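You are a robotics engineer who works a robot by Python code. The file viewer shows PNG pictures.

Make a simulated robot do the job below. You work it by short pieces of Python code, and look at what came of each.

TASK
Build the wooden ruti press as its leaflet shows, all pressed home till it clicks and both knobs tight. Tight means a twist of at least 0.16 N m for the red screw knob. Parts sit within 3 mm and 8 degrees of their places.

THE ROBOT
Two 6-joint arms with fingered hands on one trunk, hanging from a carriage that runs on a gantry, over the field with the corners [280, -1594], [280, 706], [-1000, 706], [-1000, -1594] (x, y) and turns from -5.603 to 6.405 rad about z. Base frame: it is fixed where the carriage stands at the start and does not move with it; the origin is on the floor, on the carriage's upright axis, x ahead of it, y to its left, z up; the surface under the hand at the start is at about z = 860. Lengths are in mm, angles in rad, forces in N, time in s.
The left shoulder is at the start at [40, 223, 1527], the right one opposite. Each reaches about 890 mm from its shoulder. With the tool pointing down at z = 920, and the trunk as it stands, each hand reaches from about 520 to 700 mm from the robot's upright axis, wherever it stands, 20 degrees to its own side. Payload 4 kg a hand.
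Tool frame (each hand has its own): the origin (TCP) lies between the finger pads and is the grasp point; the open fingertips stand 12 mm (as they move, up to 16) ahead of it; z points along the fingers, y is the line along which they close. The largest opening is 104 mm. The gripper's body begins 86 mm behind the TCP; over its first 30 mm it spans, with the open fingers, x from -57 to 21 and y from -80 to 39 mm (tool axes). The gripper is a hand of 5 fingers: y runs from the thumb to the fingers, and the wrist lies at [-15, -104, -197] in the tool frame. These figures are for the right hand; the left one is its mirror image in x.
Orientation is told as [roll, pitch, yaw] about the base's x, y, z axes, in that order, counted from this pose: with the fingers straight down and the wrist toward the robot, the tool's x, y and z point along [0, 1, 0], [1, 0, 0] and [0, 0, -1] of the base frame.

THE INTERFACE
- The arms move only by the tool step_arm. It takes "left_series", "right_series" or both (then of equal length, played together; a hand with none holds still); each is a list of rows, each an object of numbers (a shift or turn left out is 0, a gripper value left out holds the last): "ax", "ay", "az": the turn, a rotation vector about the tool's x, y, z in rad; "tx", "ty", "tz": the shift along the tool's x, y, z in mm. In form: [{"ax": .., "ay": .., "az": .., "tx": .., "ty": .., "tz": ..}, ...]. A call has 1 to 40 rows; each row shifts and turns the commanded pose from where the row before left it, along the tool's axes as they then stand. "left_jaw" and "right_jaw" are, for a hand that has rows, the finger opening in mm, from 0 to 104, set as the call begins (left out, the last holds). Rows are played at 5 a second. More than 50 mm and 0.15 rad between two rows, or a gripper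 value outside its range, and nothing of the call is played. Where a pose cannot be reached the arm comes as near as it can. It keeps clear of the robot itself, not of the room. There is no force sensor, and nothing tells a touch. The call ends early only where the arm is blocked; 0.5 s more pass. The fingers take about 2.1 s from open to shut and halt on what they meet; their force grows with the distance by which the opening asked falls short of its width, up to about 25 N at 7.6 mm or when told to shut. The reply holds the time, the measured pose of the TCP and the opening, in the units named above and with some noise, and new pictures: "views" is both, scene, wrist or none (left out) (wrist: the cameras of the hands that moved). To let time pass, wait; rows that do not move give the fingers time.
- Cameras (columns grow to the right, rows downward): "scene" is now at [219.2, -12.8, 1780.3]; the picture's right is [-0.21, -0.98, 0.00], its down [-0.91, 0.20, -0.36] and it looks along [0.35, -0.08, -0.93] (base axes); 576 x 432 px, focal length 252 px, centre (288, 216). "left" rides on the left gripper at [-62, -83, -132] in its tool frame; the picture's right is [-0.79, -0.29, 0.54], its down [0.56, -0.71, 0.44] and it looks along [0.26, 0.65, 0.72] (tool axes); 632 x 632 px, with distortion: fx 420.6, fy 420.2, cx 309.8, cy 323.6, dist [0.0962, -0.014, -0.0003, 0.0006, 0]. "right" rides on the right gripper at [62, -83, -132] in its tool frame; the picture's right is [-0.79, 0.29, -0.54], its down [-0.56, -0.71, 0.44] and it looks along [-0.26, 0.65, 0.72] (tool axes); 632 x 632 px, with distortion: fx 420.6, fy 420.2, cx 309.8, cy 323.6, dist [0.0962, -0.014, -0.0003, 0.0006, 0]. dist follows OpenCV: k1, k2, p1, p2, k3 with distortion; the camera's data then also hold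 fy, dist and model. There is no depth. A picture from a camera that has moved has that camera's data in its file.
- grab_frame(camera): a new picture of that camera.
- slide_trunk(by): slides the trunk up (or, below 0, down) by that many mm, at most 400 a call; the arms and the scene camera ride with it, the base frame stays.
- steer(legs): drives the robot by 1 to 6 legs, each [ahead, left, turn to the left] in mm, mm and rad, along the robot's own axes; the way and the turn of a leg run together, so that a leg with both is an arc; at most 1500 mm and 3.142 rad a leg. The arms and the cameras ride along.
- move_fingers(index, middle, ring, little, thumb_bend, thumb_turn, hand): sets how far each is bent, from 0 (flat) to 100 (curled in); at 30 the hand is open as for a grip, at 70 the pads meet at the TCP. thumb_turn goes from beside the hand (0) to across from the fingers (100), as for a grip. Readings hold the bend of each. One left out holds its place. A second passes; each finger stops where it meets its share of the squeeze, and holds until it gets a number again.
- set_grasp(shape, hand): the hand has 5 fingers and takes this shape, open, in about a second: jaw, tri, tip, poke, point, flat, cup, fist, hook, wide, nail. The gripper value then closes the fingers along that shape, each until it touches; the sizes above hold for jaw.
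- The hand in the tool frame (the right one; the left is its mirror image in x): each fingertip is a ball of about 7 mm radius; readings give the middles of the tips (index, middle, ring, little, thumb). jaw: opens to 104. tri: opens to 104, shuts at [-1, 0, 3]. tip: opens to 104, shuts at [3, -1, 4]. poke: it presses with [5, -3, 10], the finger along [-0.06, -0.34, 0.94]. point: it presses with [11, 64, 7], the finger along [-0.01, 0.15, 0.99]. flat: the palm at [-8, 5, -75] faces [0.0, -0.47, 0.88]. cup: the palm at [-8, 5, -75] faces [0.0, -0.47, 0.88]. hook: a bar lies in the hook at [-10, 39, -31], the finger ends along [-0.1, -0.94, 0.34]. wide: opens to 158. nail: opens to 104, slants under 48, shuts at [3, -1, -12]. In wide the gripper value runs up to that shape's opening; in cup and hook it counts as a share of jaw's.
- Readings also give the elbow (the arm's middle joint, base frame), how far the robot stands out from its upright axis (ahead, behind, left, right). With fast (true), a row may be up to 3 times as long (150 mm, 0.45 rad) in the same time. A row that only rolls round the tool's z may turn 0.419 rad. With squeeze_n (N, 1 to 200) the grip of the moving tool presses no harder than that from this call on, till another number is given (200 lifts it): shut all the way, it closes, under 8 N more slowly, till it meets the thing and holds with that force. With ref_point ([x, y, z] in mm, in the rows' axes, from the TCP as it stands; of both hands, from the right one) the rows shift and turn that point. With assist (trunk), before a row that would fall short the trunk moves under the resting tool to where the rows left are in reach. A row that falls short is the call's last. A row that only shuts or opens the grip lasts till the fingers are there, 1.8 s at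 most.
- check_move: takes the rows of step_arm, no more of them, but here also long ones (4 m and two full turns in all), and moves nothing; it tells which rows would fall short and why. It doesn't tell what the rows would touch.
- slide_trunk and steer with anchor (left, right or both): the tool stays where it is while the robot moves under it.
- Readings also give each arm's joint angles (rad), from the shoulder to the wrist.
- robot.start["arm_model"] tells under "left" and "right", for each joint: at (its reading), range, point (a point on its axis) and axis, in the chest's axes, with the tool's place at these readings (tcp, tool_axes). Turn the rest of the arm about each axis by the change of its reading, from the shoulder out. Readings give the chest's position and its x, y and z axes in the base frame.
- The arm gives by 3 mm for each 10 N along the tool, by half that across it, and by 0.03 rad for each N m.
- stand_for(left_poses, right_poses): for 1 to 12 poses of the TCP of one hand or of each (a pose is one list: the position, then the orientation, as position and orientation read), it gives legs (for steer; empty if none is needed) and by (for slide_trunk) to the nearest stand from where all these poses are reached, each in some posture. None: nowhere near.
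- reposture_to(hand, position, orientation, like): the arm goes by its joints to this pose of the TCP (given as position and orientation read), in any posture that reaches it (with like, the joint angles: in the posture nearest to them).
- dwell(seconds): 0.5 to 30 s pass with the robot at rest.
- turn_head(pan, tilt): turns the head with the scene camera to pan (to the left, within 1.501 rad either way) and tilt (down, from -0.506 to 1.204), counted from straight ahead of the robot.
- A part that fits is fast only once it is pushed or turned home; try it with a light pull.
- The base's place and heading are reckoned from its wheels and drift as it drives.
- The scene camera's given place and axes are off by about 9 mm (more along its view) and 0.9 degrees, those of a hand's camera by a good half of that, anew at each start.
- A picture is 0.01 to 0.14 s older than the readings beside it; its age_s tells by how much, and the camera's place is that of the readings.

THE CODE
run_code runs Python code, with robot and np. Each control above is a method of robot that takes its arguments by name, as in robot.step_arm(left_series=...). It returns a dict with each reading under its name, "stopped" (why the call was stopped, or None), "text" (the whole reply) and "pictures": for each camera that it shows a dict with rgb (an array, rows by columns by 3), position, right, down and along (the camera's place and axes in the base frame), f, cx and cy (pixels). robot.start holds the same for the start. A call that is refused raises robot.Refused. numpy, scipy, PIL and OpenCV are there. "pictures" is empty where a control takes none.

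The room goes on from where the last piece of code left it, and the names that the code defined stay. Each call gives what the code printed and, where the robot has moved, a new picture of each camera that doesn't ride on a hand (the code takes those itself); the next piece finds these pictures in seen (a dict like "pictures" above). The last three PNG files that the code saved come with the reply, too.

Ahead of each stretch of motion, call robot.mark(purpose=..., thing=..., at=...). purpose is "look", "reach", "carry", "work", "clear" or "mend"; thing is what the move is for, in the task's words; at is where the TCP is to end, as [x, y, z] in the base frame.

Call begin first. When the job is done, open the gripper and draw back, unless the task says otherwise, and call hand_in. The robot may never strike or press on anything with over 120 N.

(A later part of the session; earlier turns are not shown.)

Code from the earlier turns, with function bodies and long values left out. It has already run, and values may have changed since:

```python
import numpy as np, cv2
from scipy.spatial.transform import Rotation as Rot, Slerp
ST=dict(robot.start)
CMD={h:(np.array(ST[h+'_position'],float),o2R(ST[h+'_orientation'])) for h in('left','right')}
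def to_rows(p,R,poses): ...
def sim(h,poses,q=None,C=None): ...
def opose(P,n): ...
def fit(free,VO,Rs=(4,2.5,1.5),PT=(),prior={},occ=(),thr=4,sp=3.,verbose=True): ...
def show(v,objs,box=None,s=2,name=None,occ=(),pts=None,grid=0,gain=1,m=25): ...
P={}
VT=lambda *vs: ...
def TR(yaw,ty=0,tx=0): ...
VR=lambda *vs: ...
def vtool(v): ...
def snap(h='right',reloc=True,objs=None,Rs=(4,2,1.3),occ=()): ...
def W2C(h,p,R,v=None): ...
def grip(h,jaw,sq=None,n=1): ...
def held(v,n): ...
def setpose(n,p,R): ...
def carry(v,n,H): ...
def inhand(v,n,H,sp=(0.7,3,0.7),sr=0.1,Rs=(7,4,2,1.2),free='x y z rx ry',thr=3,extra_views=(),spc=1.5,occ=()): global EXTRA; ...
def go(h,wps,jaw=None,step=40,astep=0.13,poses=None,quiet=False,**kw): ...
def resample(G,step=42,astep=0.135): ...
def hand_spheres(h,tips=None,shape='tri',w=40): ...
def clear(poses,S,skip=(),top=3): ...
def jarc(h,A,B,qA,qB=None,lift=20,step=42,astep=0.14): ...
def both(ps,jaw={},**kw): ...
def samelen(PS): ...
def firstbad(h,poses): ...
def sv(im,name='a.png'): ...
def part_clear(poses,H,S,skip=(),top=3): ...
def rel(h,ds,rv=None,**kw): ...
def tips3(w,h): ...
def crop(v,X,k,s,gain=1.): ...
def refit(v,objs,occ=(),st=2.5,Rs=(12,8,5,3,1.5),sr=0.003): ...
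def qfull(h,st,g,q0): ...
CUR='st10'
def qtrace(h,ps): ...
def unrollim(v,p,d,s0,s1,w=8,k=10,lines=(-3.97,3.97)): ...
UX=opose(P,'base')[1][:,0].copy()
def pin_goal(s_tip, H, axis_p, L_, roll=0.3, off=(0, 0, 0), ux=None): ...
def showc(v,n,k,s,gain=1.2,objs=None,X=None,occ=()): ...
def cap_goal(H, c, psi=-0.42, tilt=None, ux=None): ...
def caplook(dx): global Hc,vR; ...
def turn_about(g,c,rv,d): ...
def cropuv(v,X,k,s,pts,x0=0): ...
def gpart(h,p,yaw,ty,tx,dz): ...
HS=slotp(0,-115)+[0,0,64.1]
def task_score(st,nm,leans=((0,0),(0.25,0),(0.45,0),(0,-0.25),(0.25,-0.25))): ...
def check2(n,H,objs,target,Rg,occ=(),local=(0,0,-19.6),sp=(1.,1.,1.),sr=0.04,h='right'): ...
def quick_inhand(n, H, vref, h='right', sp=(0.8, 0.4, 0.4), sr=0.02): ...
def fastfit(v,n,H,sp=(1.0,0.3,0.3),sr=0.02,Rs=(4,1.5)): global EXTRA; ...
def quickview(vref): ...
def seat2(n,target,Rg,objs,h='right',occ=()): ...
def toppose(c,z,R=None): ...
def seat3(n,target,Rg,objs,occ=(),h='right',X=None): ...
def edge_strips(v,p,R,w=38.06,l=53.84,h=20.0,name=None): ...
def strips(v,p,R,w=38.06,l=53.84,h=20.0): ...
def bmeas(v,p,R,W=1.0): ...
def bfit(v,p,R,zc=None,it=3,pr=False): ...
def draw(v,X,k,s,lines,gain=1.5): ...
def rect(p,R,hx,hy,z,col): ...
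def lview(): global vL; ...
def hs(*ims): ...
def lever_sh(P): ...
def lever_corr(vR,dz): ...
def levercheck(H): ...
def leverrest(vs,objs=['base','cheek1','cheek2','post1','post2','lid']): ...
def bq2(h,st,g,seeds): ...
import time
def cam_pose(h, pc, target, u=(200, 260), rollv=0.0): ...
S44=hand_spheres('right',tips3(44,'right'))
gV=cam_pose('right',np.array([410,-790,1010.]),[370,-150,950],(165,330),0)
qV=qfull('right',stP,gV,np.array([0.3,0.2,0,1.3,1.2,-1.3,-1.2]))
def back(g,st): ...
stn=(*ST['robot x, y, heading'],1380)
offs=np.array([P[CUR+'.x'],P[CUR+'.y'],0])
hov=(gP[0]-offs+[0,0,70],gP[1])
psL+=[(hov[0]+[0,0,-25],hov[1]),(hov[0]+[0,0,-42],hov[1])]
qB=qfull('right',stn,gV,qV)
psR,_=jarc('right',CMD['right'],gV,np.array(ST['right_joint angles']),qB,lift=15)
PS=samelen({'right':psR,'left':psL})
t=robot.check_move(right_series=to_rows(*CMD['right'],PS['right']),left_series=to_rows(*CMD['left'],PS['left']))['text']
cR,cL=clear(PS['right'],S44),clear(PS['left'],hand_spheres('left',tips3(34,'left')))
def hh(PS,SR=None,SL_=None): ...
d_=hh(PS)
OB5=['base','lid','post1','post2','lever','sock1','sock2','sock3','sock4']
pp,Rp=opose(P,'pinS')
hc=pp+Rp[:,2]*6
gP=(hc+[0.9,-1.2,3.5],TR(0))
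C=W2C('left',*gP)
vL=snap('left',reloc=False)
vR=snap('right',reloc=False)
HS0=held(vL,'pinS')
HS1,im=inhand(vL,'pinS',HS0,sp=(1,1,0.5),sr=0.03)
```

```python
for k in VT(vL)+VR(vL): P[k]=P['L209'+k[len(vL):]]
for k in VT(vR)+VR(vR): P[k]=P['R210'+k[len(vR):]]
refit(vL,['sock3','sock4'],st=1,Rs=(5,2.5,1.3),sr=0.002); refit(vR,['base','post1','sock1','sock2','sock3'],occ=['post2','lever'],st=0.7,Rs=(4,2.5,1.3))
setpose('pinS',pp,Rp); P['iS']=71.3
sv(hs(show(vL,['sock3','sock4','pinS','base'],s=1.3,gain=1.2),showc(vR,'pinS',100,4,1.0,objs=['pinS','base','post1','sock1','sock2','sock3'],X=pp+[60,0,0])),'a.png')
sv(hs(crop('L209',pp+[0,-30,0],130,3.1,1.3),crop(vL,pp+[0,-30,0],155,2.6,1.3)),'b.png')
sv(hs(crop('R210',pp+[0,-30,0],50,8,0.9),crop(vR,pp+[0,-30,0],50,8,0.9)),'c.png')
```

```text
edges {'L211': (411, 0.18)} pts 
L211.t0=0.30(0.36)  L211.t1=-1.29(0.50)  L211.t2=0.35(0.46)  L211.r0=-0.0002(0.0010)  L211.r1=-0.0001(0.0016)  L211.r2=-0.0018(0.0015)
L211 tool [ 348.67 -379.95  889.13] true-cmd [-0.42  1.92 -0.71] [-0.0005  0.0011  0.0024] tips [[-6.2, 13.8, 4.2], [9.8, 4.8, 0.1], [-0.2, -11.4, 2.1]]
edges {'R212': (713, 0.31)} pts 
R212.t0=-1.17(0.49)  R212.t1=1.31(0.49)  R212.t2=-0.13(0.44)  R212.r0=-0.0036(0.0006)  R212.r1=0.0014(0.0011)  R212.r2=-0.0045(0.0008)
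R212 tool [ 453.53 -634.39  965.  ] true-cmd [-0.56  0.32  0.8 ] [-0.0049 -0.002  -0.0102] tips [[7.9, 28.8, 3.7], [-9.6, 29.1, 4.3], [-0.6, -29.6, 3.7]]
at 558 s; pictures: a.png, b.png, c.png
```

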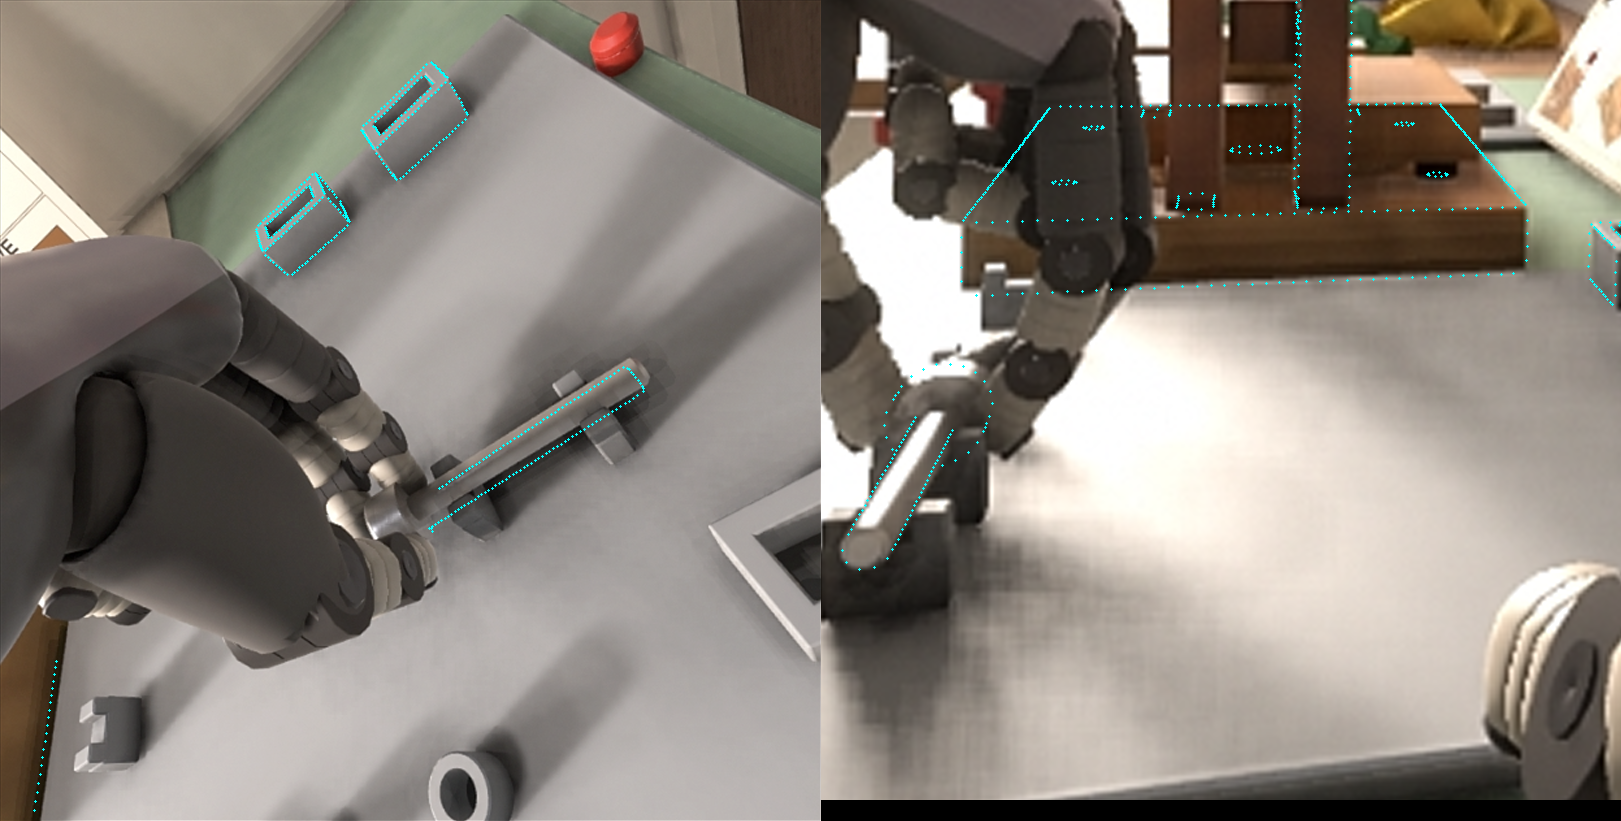

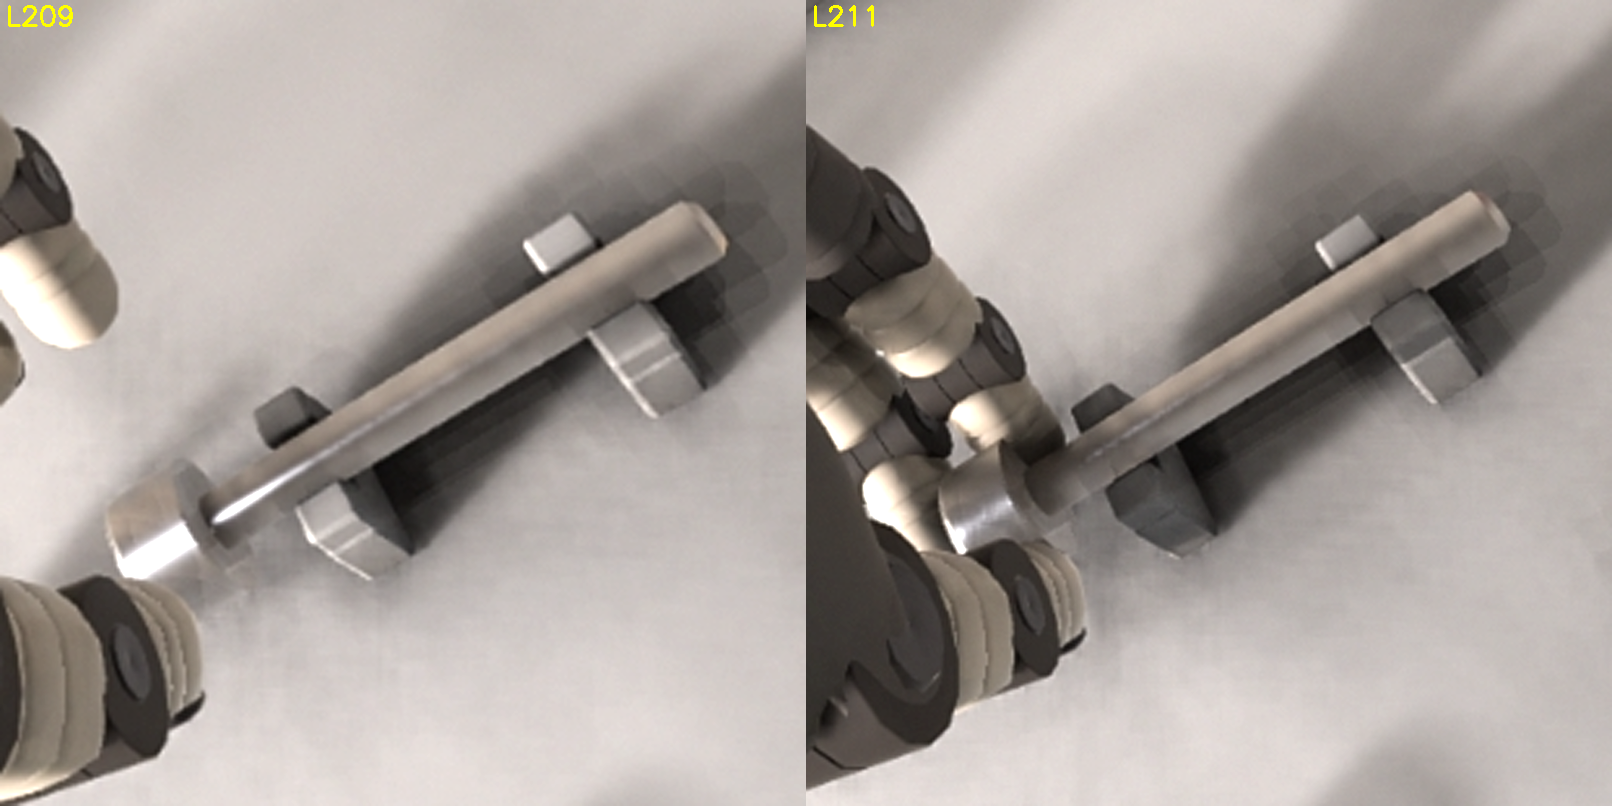

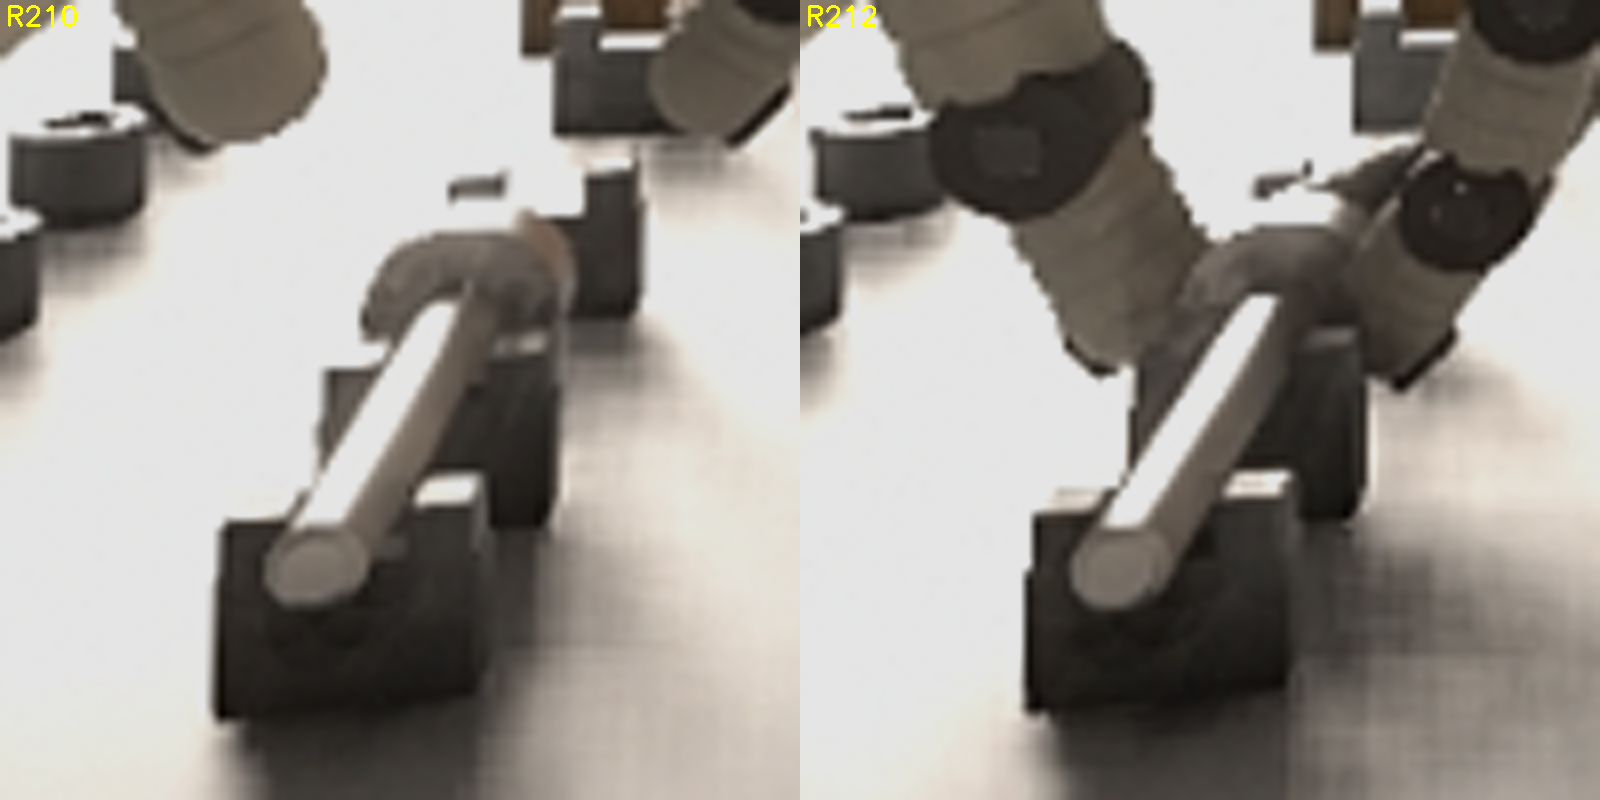

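```python
robot.mark(purpose='carry',thing='short pin',at=[300,-149,956])
setpose('pinS',pp+[1,-2.3,0],Rp); fit(['pinS.x','pinS.y','pinS.a'],{vL:['pinS']},Rs=(4,2,1.3),sp=1.5); HS0=held(vL,'pinS'); print(HS0[0].round(2),HS0[1][:,2].round(3))
rel('left',[(0,0,6),(0,0,14),(0,0,30)])
print(ST['left_fingertips'])
vL=snap('left',reloc=False); refit(vL,['sock3','sock4'],st=1.2,Rs=(7,4,2.5,1.3),sr=0.003); vR=snap('right',reloc=False); refit(vR,['post1','sock1','sock2','sock3','base'],occ=['post2','lever','lid'],st=0.7,Rs=(4,2.5,1.3))
HS1,im=inhand(vL,'pinS',HS0,sp=(1,1,0.5),sr=0.05,Rs=(12,7,4,2,1.2))
sv(hs(im,showc(vR,'pinS',60,6.6,1.0,X=pp+[0,-30,30])))
```

```text
edges {'L211': (117, 0.38)} pts 
pinS.x=350.96(0.08)  pinS.y=-388.23(0.08)  pinS.a=-0.2994(2.3974)
[-8.31  2.27  3.95] [1.    0.005 0.004]
left pos [ 348.3 -380.7  919.5] ori [0.005 0.005 0.005] d [-0.8  1.2 -0.3] da [ 0.001 -0.002  0.002] w 7.1 t 559.4 chest [-27.0, -767.1, 1380.2]
[[-6.9, 15.5, 5.0], [10.6, 3.2, 0.9], [27.4, -3.5, -65.5], [43.0, -6.4, -71.7], [1.1, -8.1, 0.7]]
L213 tool [ 348.41 -377.95  920.35] true-cmd [-0.69  3.92  0.51] [ 0.0008 -0.0013  0.0005] tips [[-6.9, 15.5, 5.0], [10.6, 3.2, 0.9], [1.1, -8.1, 0.7]]
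edges {'L213': (399, 0.14)} pts 
L213.t0=-0.34(0.46)  L213.t1=-0.54(0.71)  L213.t2=-0.43(0.62)  L213.r0=-0.0008(0.0014)  L213.r1=0.0008(0.0021)  L213.r2=-0.0013(0.0020)
L213 tool [ 348.05 -378.7   919.81] true-cmd [-1.04  3.17 -0.04] [-0.     -0.0005 -0.0008] tips [[-6.9, 15.5, 5.0], [10.6, 3.2, 0.9], [1.1, -8.1, 0.7]]
R214 tool [ 454.49 -635.33  965.86] true-cmd [ 0.4  -0.62  1.67] [-0.0012 -0.0035 -0.0058] tips [[7.9, 28.8, 3.7], [-9.6, 29.1, 4.3], [-0.6, -29.6, 3.7]]
edges {'R214': (619, 0.38)} pts 
R214.t0=-1.27(0.53)  R214.t1=1.54(0.53)  R214.t2=-0.27(0.51)  R214.r0=-0.0026(0.0008)  R214.r1=0.0042(0.0012)  R214.r2=-0.0043(0.0009)
R214 tool [ 453.69 -634.1   965.02] true-cmd [-0.4   0.61  0.83] [-0.0038  0.0007 -0.0101] tips [[7.9, 28.8, 3.7], [-9.6, 29.1, 4.3], [-0.6, -29.6, 3.7]]
edges {'L213': (195, 0.2)} pts 
pinS.x=353.09(0.13)  pinS.y=-385.87(0.08)  pinS.z=916.22(0.17)  pinS.rx=-1.5083(0.0106)  pinS.ry=0.1913(0.0128)
in hand [-7.2   5.05  3.53] axis [ 0.991  0.127 -0.047] change [ 1.1   2.78 -0.43] [6.8 3.4 6.9]
at 559 s; pictures: scene, a.png
```

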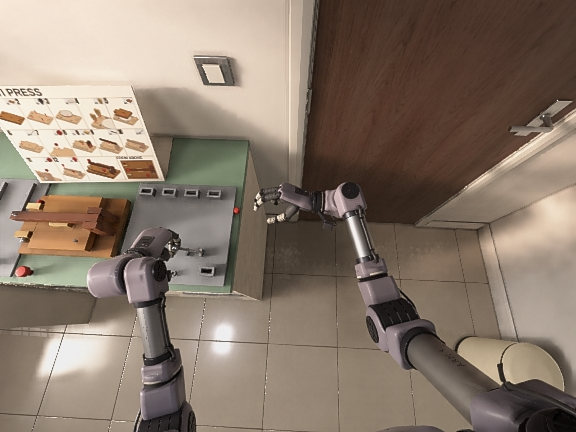

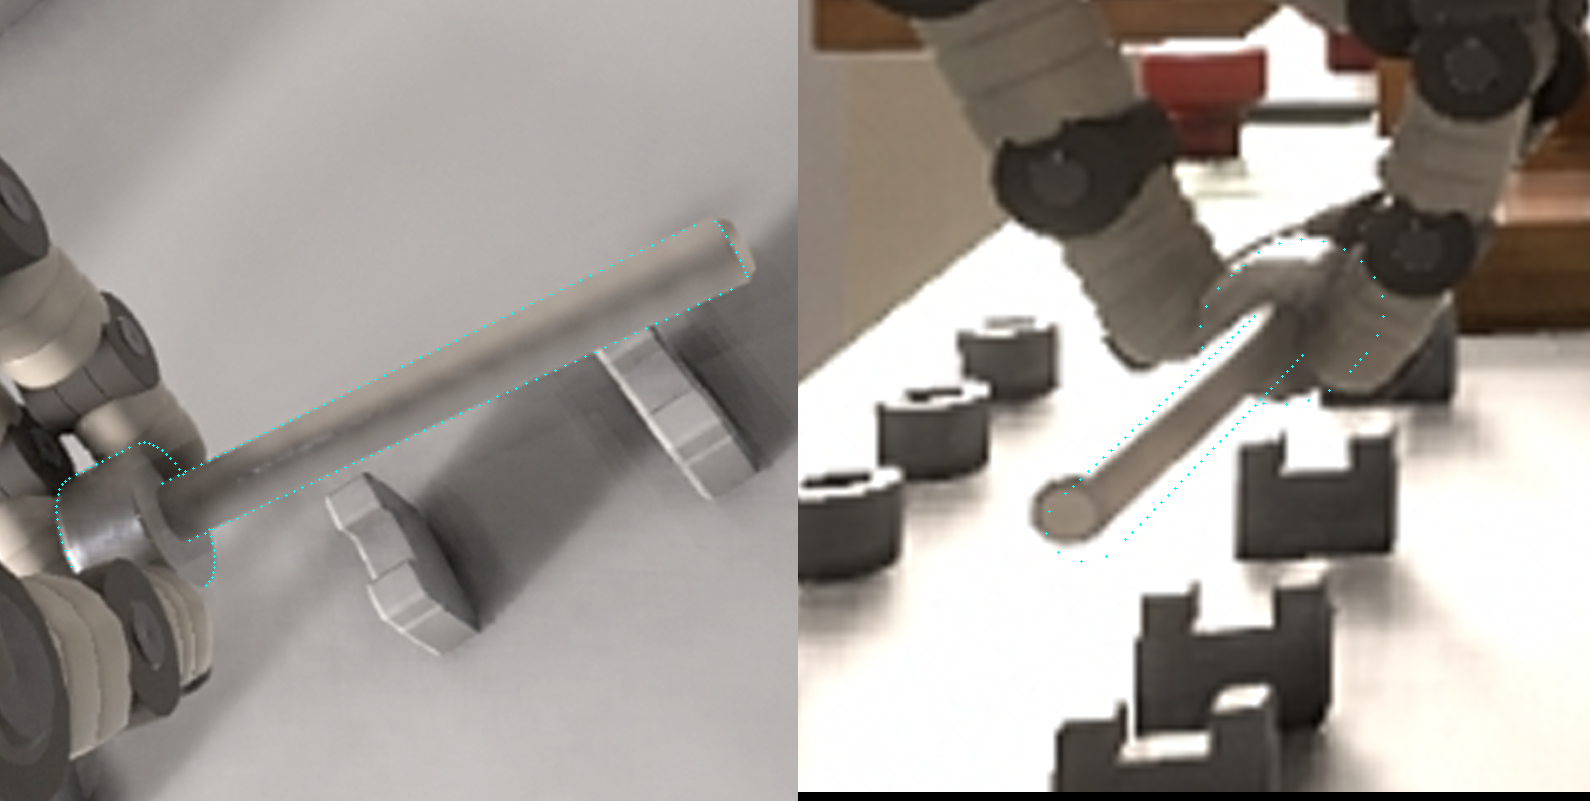

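```python
time.sleep(1.5)
v2=snap('left',reloc=False); refit(v2,['sock3','sock4'],st=1.2,Rs=(7,4,2.5,1.3),sr=0.003); print(ST['clock'])
HS2,im=inhand(v2,'pinS',HS1,sp=(1,1,1),sr=0.05,Rs=(4,2,1.2))
vL=v2
HS2,im=inhand(vL,'pinS',HS2,sp=(1,1,1),sr=0.05,Rs=(4,2,1.2),extra_views=[vR])
sv(hs(im,showc(vR,'pinS',60,6.6,1.0,X=pp+[0,-30,30])))
```

```text
L215 tool [ 348.41 -377.95  920.35] true-cmd [-0.69  3.92  0.51] [ 0.0008 -0.0013  0.0005] tips [[-6.9, 15.5, 5.0], [10.6, 3.2, 0.9], [1.1, -8.1, 0.7]]
edges {'L215': (398, 0.14)} pts 
L215.t0=-0.32(0.46)  L215.t1=-0.51(0.71)  L215.t2=-0.48(0.62)  L215.r0=-0.0007(0.0014)  L215.r1=0.0007(0.0021)  L215.r2=-0.0015(0.0020)
L215 tool [ 348.09 -378.67  919.78] true-cmd [-1.    3.2  -0.07] [ 0.0001 -0.0006 -0.001 ] tips [[-6.9, 15.5, 5.0], [10.6, 3.2, 0.9], [1.1, -8.1, 0.7]]
559.4
edges {'L215': (196, 0.21)} pts 
pinS.x=353.24(0.13)  pinS.y=-385.83(0.07)  pinS.z=916.10(0.17)  pinS.rx=-1.5145(0.0104)  pinS.ry=0.2010(0.0127)
in hand [-7.19  5.16  3.61] axis [ 0.99   0.133 -0.039] change [0.02 0.11 0.09] [ 0.4 -0.4  0.3]
edges {'R214': (118, 0.24), 'L215': (191, 0.32)} pts 
pinS.x=352.80(0.08)  pinS.y=-385.92(0.08)  pinS.z=916.73(0.10)  pinS.rx=-1.5294(0.0024)  pinS.ry=0.2178(0.0032)
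in hand [-7.27  4.71  2.98] axis [ 0.99   0.143 -0.022] change [-0.09 -0.44 -0.63] [ 0.7 -0.9  0.5]
at 559 s; pictures: a.png
```

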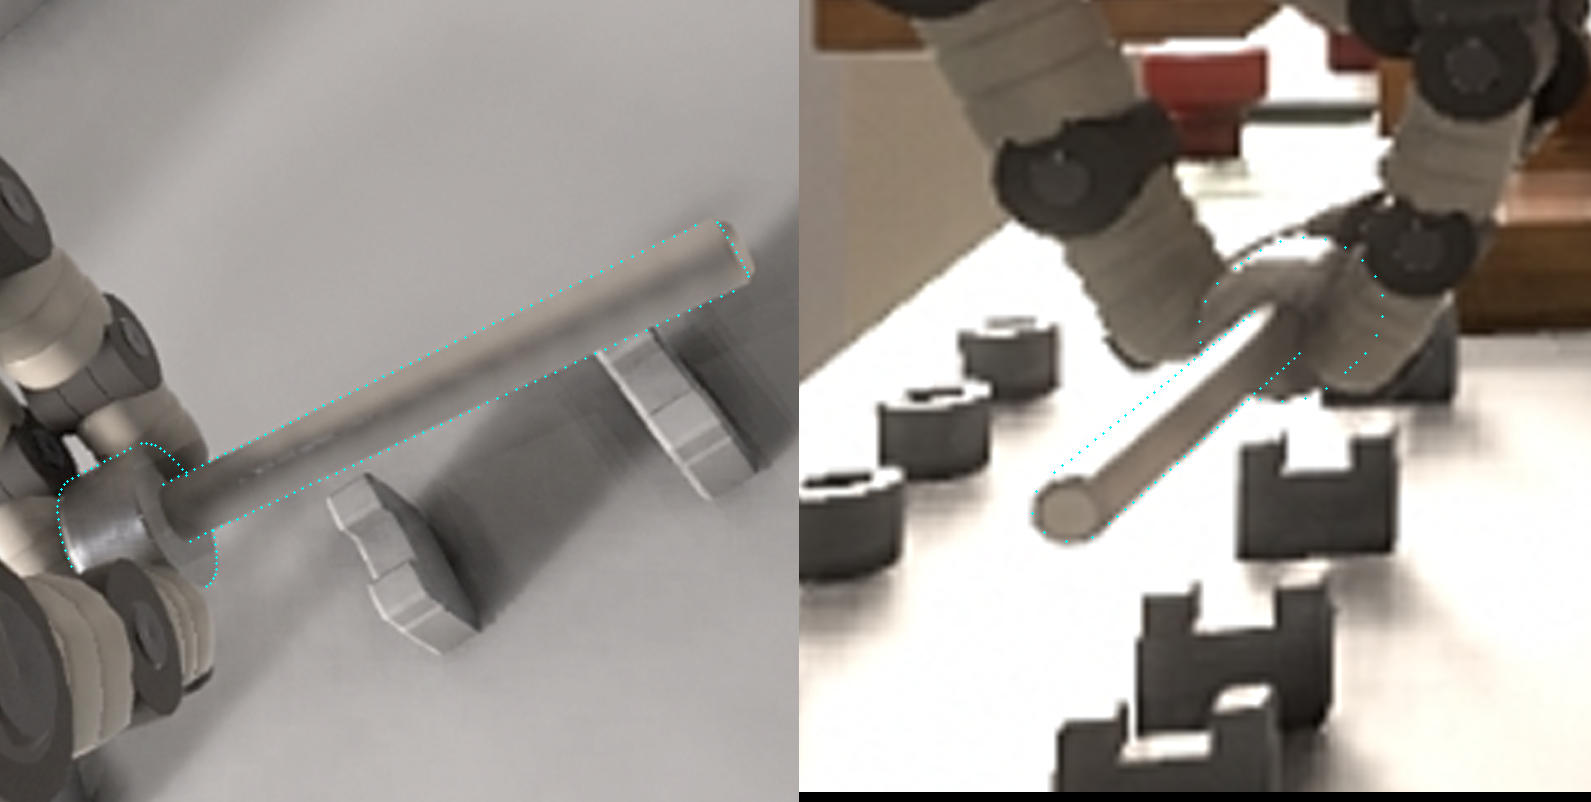

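```python
LS=72.2; HSp=HS2
g0=pin_goal(-31-12,HSp,HS,LS); g1=pin_goal(-31+LS-12,HSp,HS,LS); print(g0[0],Rot.from_matrix(g0[1]@TR(0).T).as_euler('xyz'))
gpre=pin_goal(-31-30,HSp,HS+[0,0,6],LS)
B=W2C('left',*gpre); qA=np.array(ST['left_joint angles'])
mid,qB=jarc('left',CMD['left'],B,qA,qfull('left',stn,B,np.array([0.28,0.53,0,1.54,0.2,-1.71,1.24])),lift=20,astep=0.12)
ps=mid+[W2C('left',*g0)]
PINP=np.array([(0,0,-s,4,21) for s in np.arange(0,73,6)]+[(0,0,6,11,22)],float); SLp=hand_spheres('left',ST['left_fingertips'])
print(len(ps),sim('left',ps+[W2C('left',*g1)]),firstbad('left',ps)); rs=resample([CMD['left']]+ps,6,0.03)
print(clear(rs,SLp,skip=['pinS']),part_clear(rs,HSp,PINP,skip=['pinS'])); print(clear(g1,SLp,skip=['pinS'],top=4),clear(pin_goal(-31+LS-8,HSp,HS,LS),SLp,skip=['pinS'],top=4)); qtrace('left',ps)
```

```text
[ 298.15804595 -153.02819555  955.79659369] [0.02164999 0.298449   1.71842911]
16 {'margin': np.float64(0.19), 'err': np.float64(0.0), 'jump': np.float64(0.32), 'q': array([ 0.56,  0.34,  0.  ,  1.2 , -0.05, -1.7 ,  1.26])} (None, '')
[(27.3, 'env15', 10, 0), (40.6, 'lid', 10, 61), (55.5, 'base', 10, 61)] [(7.3, 'post2', 21, 61), (27.0, 'lever', 21, 61), (27.9, 'env16', 21, 0)]
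[(6.5, 'post2', 10, 0), (25.6, 'lever', 0, 0), (26.9, 'lid', 10, 0), (50.4, 'post1', 10, 0)] [(2.5, 'post2', 10, 0), (21.6, 'lever', 0, 0), (26.9, 'lid', 10, 0), (46.4, 'post1', 10, 0)]
[[ 343.   -362.    929.     -0.      0.16    1.98    0.24   -1.37   -0.07    0.34    0.  ]
 [ 338.   -344.    937.      0.01    0.21    1.98    0.24   -1.41    0.06    0.39    0.  ]
 [ 332.   -326.    944.      0.03    0.26    1.98    0.23   -1.45    0.18    0.44    0.  ]
 [ 327.   -308.    951.      0.04    0.3     1.97    0.23   -1.49    0.3     0.48    0.  ]
 [ 322.   -292.    956.      0.06    0.34    1.95    0.22   -1.52    0.42    0.49    0.  ]
 [ 317.   -276.    959.      0.07    0.38    1.94    0.22   -1.56    0.53    0.45    0.  ]
 [ 313.   -261.    962.      0.09    0.41    1.91    0.21   -1.59    0.63    0.42    0.  ]
 [ 308.   -247.    964.      0.1     0.43    1.89    0.21   -1.62    0.73    0.39    0.  ]
 [ 304.   -233.    965.      0.12    0.45    1.86    0.2    -1.65    0.83    0.36    0.  ]
 [ 300.   -219.    966.      0.14    0.47    1.82    0.2    -1.68    0.93    0.33    0.  ]
 [ 296.   -206.    965.      0.16    0.49    1.78    0.19   -1.71    1.02    0.3     0.  ]
 [ 292.   -193.    965.      0.18    0.5     1.74    0.19   -1.73    1.11    0.27    0.  ]
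 [ 288.   -180.    964.      0.2     0.52    1.7     0.19   -1.76    1.2     0.25    0.  ]
 [ 285.   -168.    963.      0.23    0.53    1.65    0.18   -1.79    1.28    0.22    0.  ]
 [ 281.   -156.    962.      0.25    0.53    1.6     0.18   -1.81    1.36    0.19    0.  ]
 [ 299.   -156.    956.      0.31    0.48    1.52    0.12   -1.79    1.33    0.22    0.  ]]
at 559 s; pictures: scene
```

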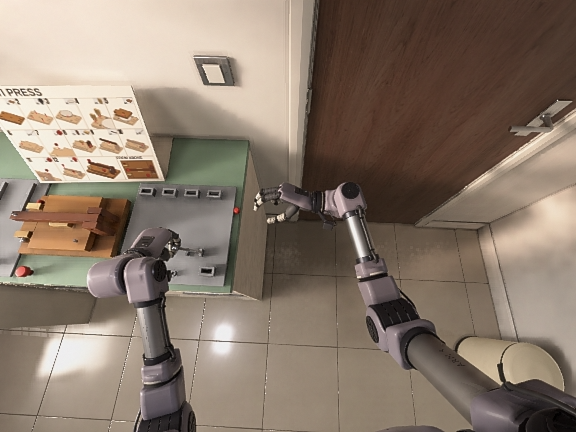

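```python
ROLL=0.22
g0=pin_goal(-31-12,HSp,HS,LS,ROLL); B=W2C('left',*pin_goal(-31-28,HSp,HS+[0,0,4],LS,ROLL))
mid,qB=jarc('left',CMD['left'],B,qA,qfull('left',stn,B,np.array([0.28,0.53,0,1.54,0.2,-1.71,1.24])),lift=20,astep=0.12); ps=mid+[W2C('left',*g0)]
assert firstbad('left',ps)[0] is None and part_clear(resample(ps,6,0.03),HSp,PINP,skip=['pinS'])[0][0]>6
go('left',None,poses=ps); print(ST['left_fingertips'])
vL=snap('left',reloc=False); carry(vL,'pinS',HSp); vR=snap('right',reloc=False)
OB6=['base','lid','post1','post2','lever','block']
sv(hs(show(vL,OB6+['pinS'],s=1.3,gain=1.2),showc(vR,'pinS',100,4.1,1.2,objs=OB6+['pinS'],X=HS+[-40,0,-20])))
```

```text
left pos [ 299.3 -155.5  955.1] ori [0.012 0.223 1.719] d [ 0.1  1.1 -0.4] da [-0.004  0.001  0.002] w 6.7 t 563.1 chest [-27.0, -767.2, 1380.2]
[[-6.7, 14.2, 3.7], [9.9, 5.6, 2.7], [27.4, -3.5, -65.5], [43.0, -6.4, -71.7], [0.2, -9.6, 2.6]]
L216 tool [ 296.6  -153.92  956.12] true-cmd [-2.56  2.64  0.64] [-0.0036 -0.002   0.0024] tips [[-6.7, 14.2, 3.7], [9.9, 5.6, 2.7], [0.2, -9.6, 2.6]]
R217 tool [ 454.41 -635.54  965.83] true-cmd [ 0.32 -0.83  1.64] [-0.0014 -0.0036 -0.0059] tips [[7.9, 28.8, 3.7], [-9.6, 29.1, 4.3], [-0.6, -29.6, 3.7]]
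at 563 s; pictures: scene, a.png
```

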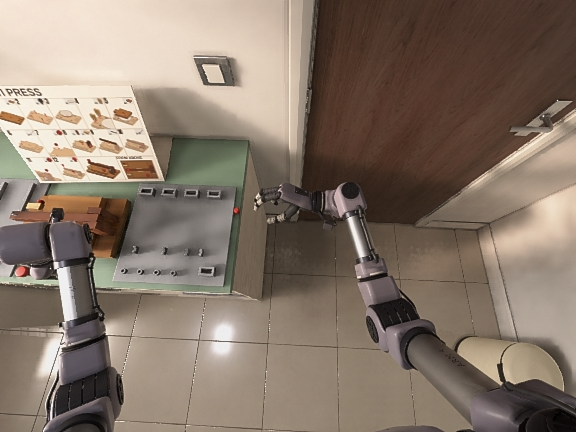

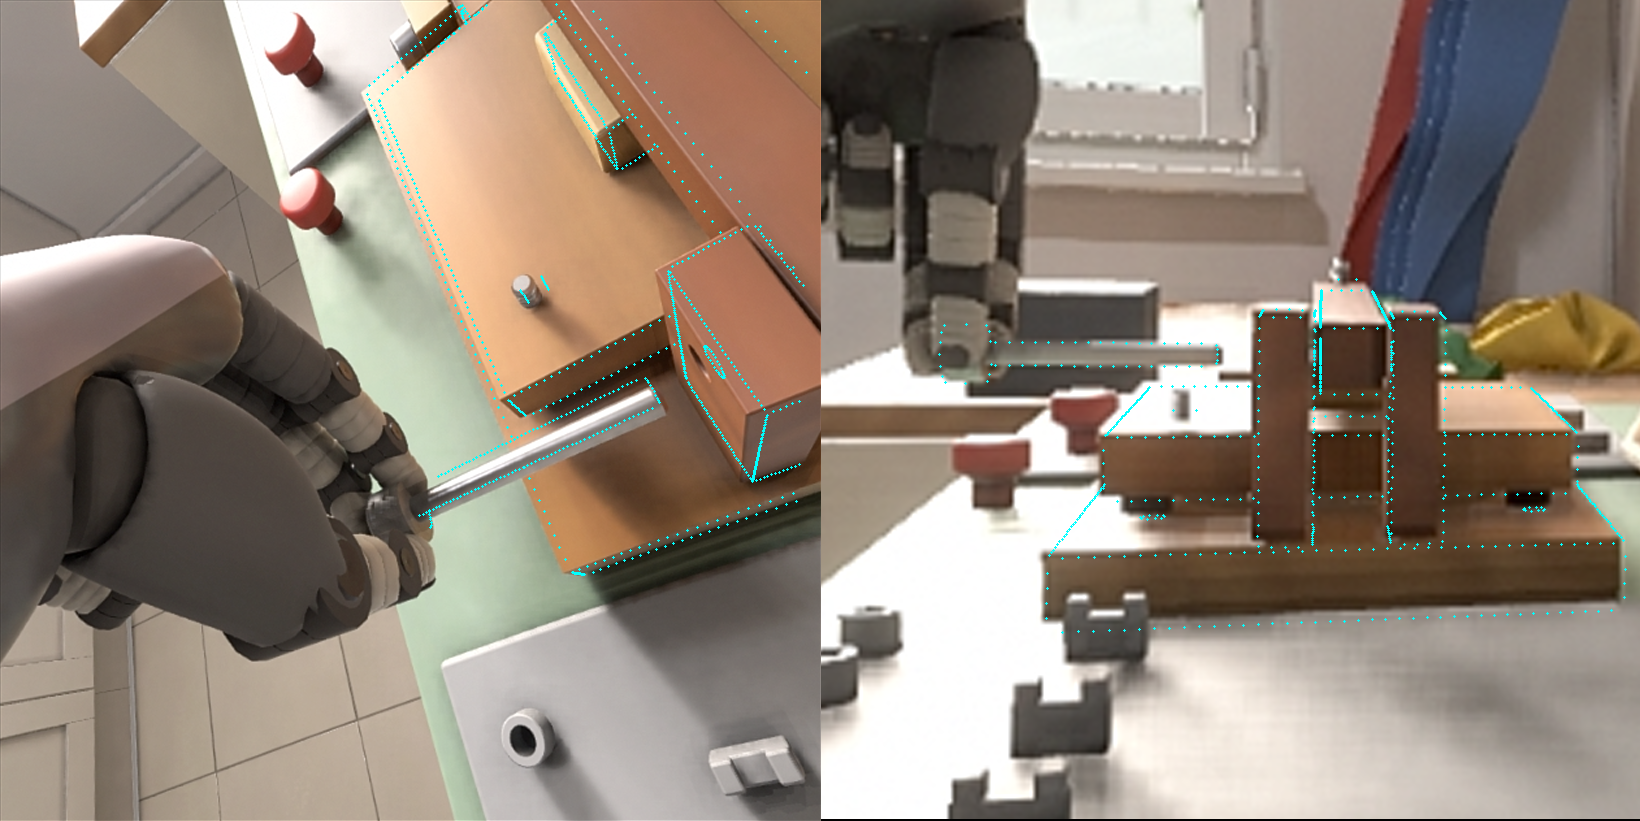

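```python
OBL=['base','lid','post2','lever','block','knob1','knob2']; OBR=['lid','post1','post2','lever','knob1']
def pincheck(H,Rs=(16,10,6,3,1.5),st=3):
    global vL,vR
    carry(vL,'pinS',H); refit(vL,OBL,occ=['pinS','post1'],st=st,Rs=Rs); refit(vR,OBR,occ=['pinS'],st=0.7,Rs=(4,2.5,1.3))
    H2,im=inhand(vL,'pinS',H,sp=(1,1.5,1.5),sr=0.05,Rs=(10,6,3,1.5),occ=['post2'])
    H2,im=inhand(vL,'pinS',H2,sp=(1,1.5,1.5),sr=0.05,Rs=(3,2,1.2),extra_views=[vR],occ=['post2'])
    p,R=opose(P,'pinS'); d=-R[:,2]; tip=p+d*LS; s=(tip-HS)@UX
    print('tip',tip.round(2),'off axis',(tip-HS-UX*s).round(2),'to face',round(-30.9-s,1),'dir err',(d-UX).round(4))
    oA,nA=unrollim(vL,p,d,0,90,9,10); oB,nB=unrollim(vR,p,d,0,90,9,10); print(nA.round(2),nB.round(2))
    sv(np.vstack([oA,oB]),'b.png'); sv(hs(show(vL,OBL+['pinS'],s=1.3,gain=1.2,occ=['post1']),showc(vR,'pinS',50,8.2,1.2,objs=OBR+['pinS'],X=HS+[-45,0,-10])),'a.png')
    return H2
HSp2=pincheck(HSp)
```

```text
edges {'L216': (956, 0.39)} pts 
L216.t0=2.79(0.11)  L216.t1=-1.59(0.08)  L216.t2=-0.91(0.10)  L216.r0=0.0043(0.0004)  L216.r1=0.0008(0.0006)  L216.r2=-0.0005(0.0003)
L216 tool [ 299.31 -154.88  955.45] true-cmd [ 0.15  1.68 -0.02] [ 0.0007 -0.0012  0.0019] tips [[-6.7, 14.2, 3.7], [9.9, 5.6, 2.7], [0.2, -9.6, 2.6]]
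edges {'R217': (699, 0.26)} pts 
R217.t0=-0.07(0.47)  R217.t1=0.43(0.61)  R217.t2=-0.04(0.56)  R217.r0=-0.0030(0.0008)  R217.r1=-0.0009(0.0013)  R217.r2=-0.0033(0.0007)
R217 tool [ 454.88 -635.39  965.36] true-cmd [ 0.79 -0.68  1.17] [-0.0044 -0.0044 -0.0091] tips [[7.9, 28.8, 3.7], [-9.6, 29.1, 4.3], [-0.6, -29.6, 3.7]]
edges {'L216': (199, 0.25)} pts 
pinS.x=306.05(0.08)  pinS.y=-152.03(0.09)  pinS.z=951.30(0.19)  pinS.rx=-0.0103(0.0069)  pinS.ry=-1.5497(0.0132)
in hand [-7.12  2.69  3.59] axis [ 0.988  0.145 -0.045] change [ 0.15 -2.03  0.61] [0.2 1.4 0.1]
edges {'R217': (90, 0.33), 'L216': (192, 0.24)} pts 
pinS.x=306.01(0.06)  pinS.y=-152.03(0.08)  pinS.z=951.32(0.15)  pinS.rx=-0.0147(0.0037)  pinS.ry=-1.5588(0.0059)
in hand [-7.08  2.69  3.57] axis [ 0.988  0.15  -0.037] change [ 0.04  0.   -0.02] [ 0.2 -0.4  0.3]
tip [ 378.2  -152.71  950.46] off axis [-0.01 -4.14 -0.95] to face 10.8 dir err [-0.0001 -0.0074 -0.012 ]
[0.01 0.95 0.3 ] [0.01 0.09 1.  ]
at 563 s; pictures: b.png, a.png
```

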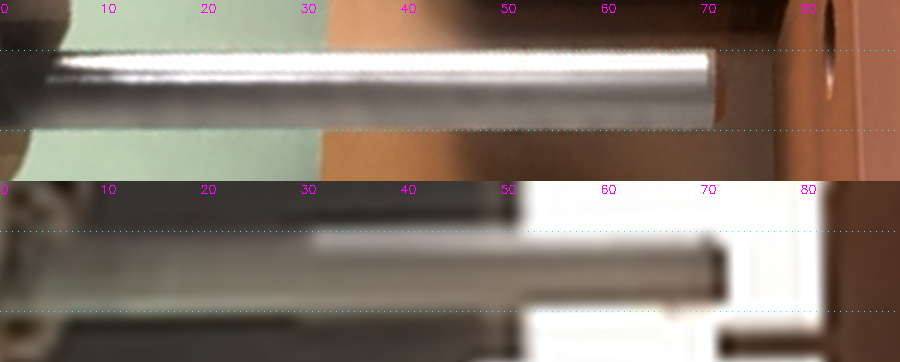

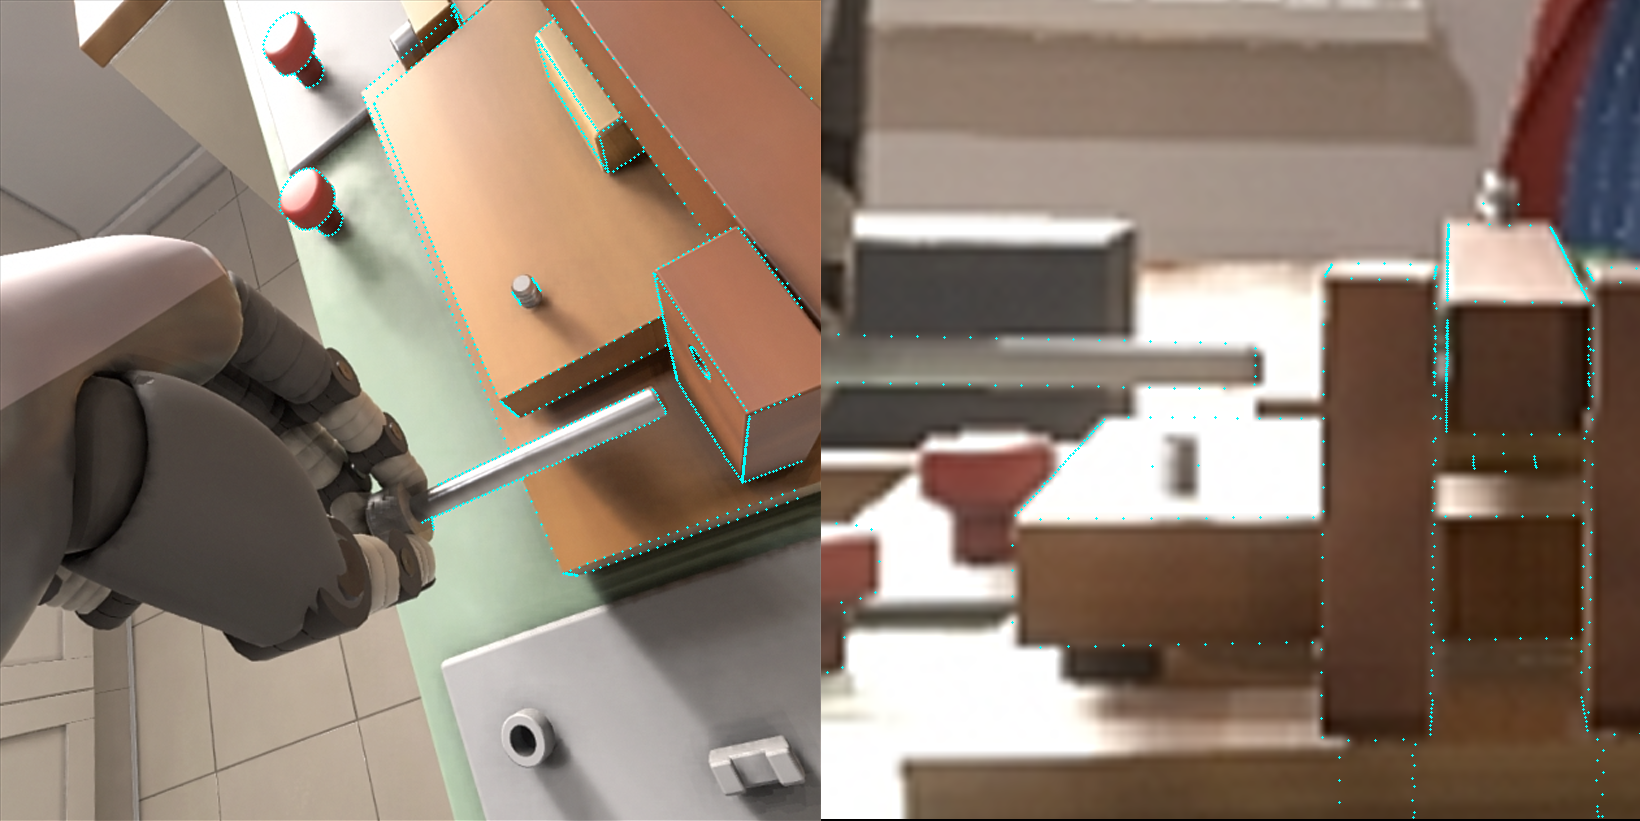

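```python
def pin_corr(s_goal,bias=(0,0,0)):
    p,R=opose(P,'pinS'); d=-R[:,2]; tip=p+d*LS; pt,Rt=vtool(vL); c=CMD['left'][0]+CMD['left'][1]@(Rt.T@(tip-pt))
    return turn_about(CMD['left'],c,np.cross(d,UX),HS+UX*s_goal+bias-tip)
g=pin_corr(-30.9-2.5); go('left',None,poses=[(g[0]-UX*4,g[1]),g]); print(ST['left_fingertips'])
vL=snap('left',reloc=False); vR=snap('right',reloc=False); HSp3=pincheck(HSp2,Rs=(12,8,5,3,1.5))
```

```text
left pos [ 307.5 -151.2  956.1] ori [0.002 0.224 1.724] d [0.  1.8 0.6] da [-0.003  0.004  0.002] w 7.1 t 564.0 chest [-27.0, -767.2, 1380.2]
[[-6.8, 15.1, 3.5], [9.9, 5.6, 2.7], [27.4, -3.5, -65.5], [43.0, -6.4, -71.7], [0.0, -8.9, 2.3]]
L218 tool [ 305.87 -150.68  955.89] true-cmd [-1.61  2.35  0.4 ] [-0.0012  0.0022  0.0038] tips [[-6.8, 15.1, 3.5], [9.9, 5.6, 2.7], [0.0, -8.9, 2.3]]
R219 tool [ 454.51 -635.45  965.83] true-cmd [ 0.42 -0.74  1.63] [-0.0015 -0.0036 -0.0058] tips [[7.9, 28.8, 3.7], [-9.6, 29.1, 4.3], [-0.6, -29.6, 3.7]]
edges {'L218': (1087, 0.4)} pts 
L218.t0=1.45(0.09)  L218.t1=-0.47(0.07)  L218.t2=-0.19(0.10)  L218.r0=0.0043(0.0004)  L218.r1=-0.0007(0.0006)  L218.r2=-0.0014(0.0003)
L218 tool [ 307.48 -150.46  955.83] true-cmd [0.   2.57 0.35] [0.0031 0.0015 0.0024] tips [[-6.8, 15.1, 3.5], [9.9, 5.6, 2.7], [0.0, -8.9, 2.3]]
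edges {'R219': (695, 0.25)} pts 
R219.t0=-0.16(0.47)  R219.t1=0.39(0.61)  R219.t2=0.01(0.56)  R219.r0=-0.0031(0.0008)  R219.r1=-0.0016(0.0013)  R219.r2=-0.0032(0.0007)
R219 tool [ 454.91 -635.33  965.43] true-cmd [ 0.82 -0.62  1.23] [-0.0046 -0.0052 -0.009 ] tips [[7.9, 28.8, 3.7], [-9.6, 29.1, 4.3], [-0.6, -29.6, 3.7]]
edges {'L218': (201, 0.23)} pts 
pinS.x=314.22(0.08)  pinS.y=-147.27(0.09)  pinS.z=952.11(0.20)  pinS.rx=-0.0120(0.0068)  pinS.ry=-1.5543(0.0127)
in hand [-7.14  2.88  3.19] axis [ 0.987  0.153 -0.052] change [-0.06  0.19 -0.38] [0.2 0.9 0.2]
edges {'L218': (193, 0.25), 'R219': (91, 0.31)} pts 
pinS.x=314.19(0.07)  pinS.y=-147.21(0.08)  pinS.z=951.92(0.17)  pinS.rx=-0.0089(0.0040)  pinS.ry=-1.5479(0.0067)
in hand [-7.13  2.98  3.36] axis [ 0.987  0.149 -0.058] change [0.02 0.1  0.17] [-0.2  0.3 -0.2]
tip [ 386.37 -147.62  950.27] off axis [ 0.    0.97 -1.14] to face 2.7 dir err [-0.0003 -0.0037 -0.0229]
[0.01 0.95 0.3 ] [0.02 0.09 1.  ]
at 564 s; pictures: scene, b.png, a.png
```

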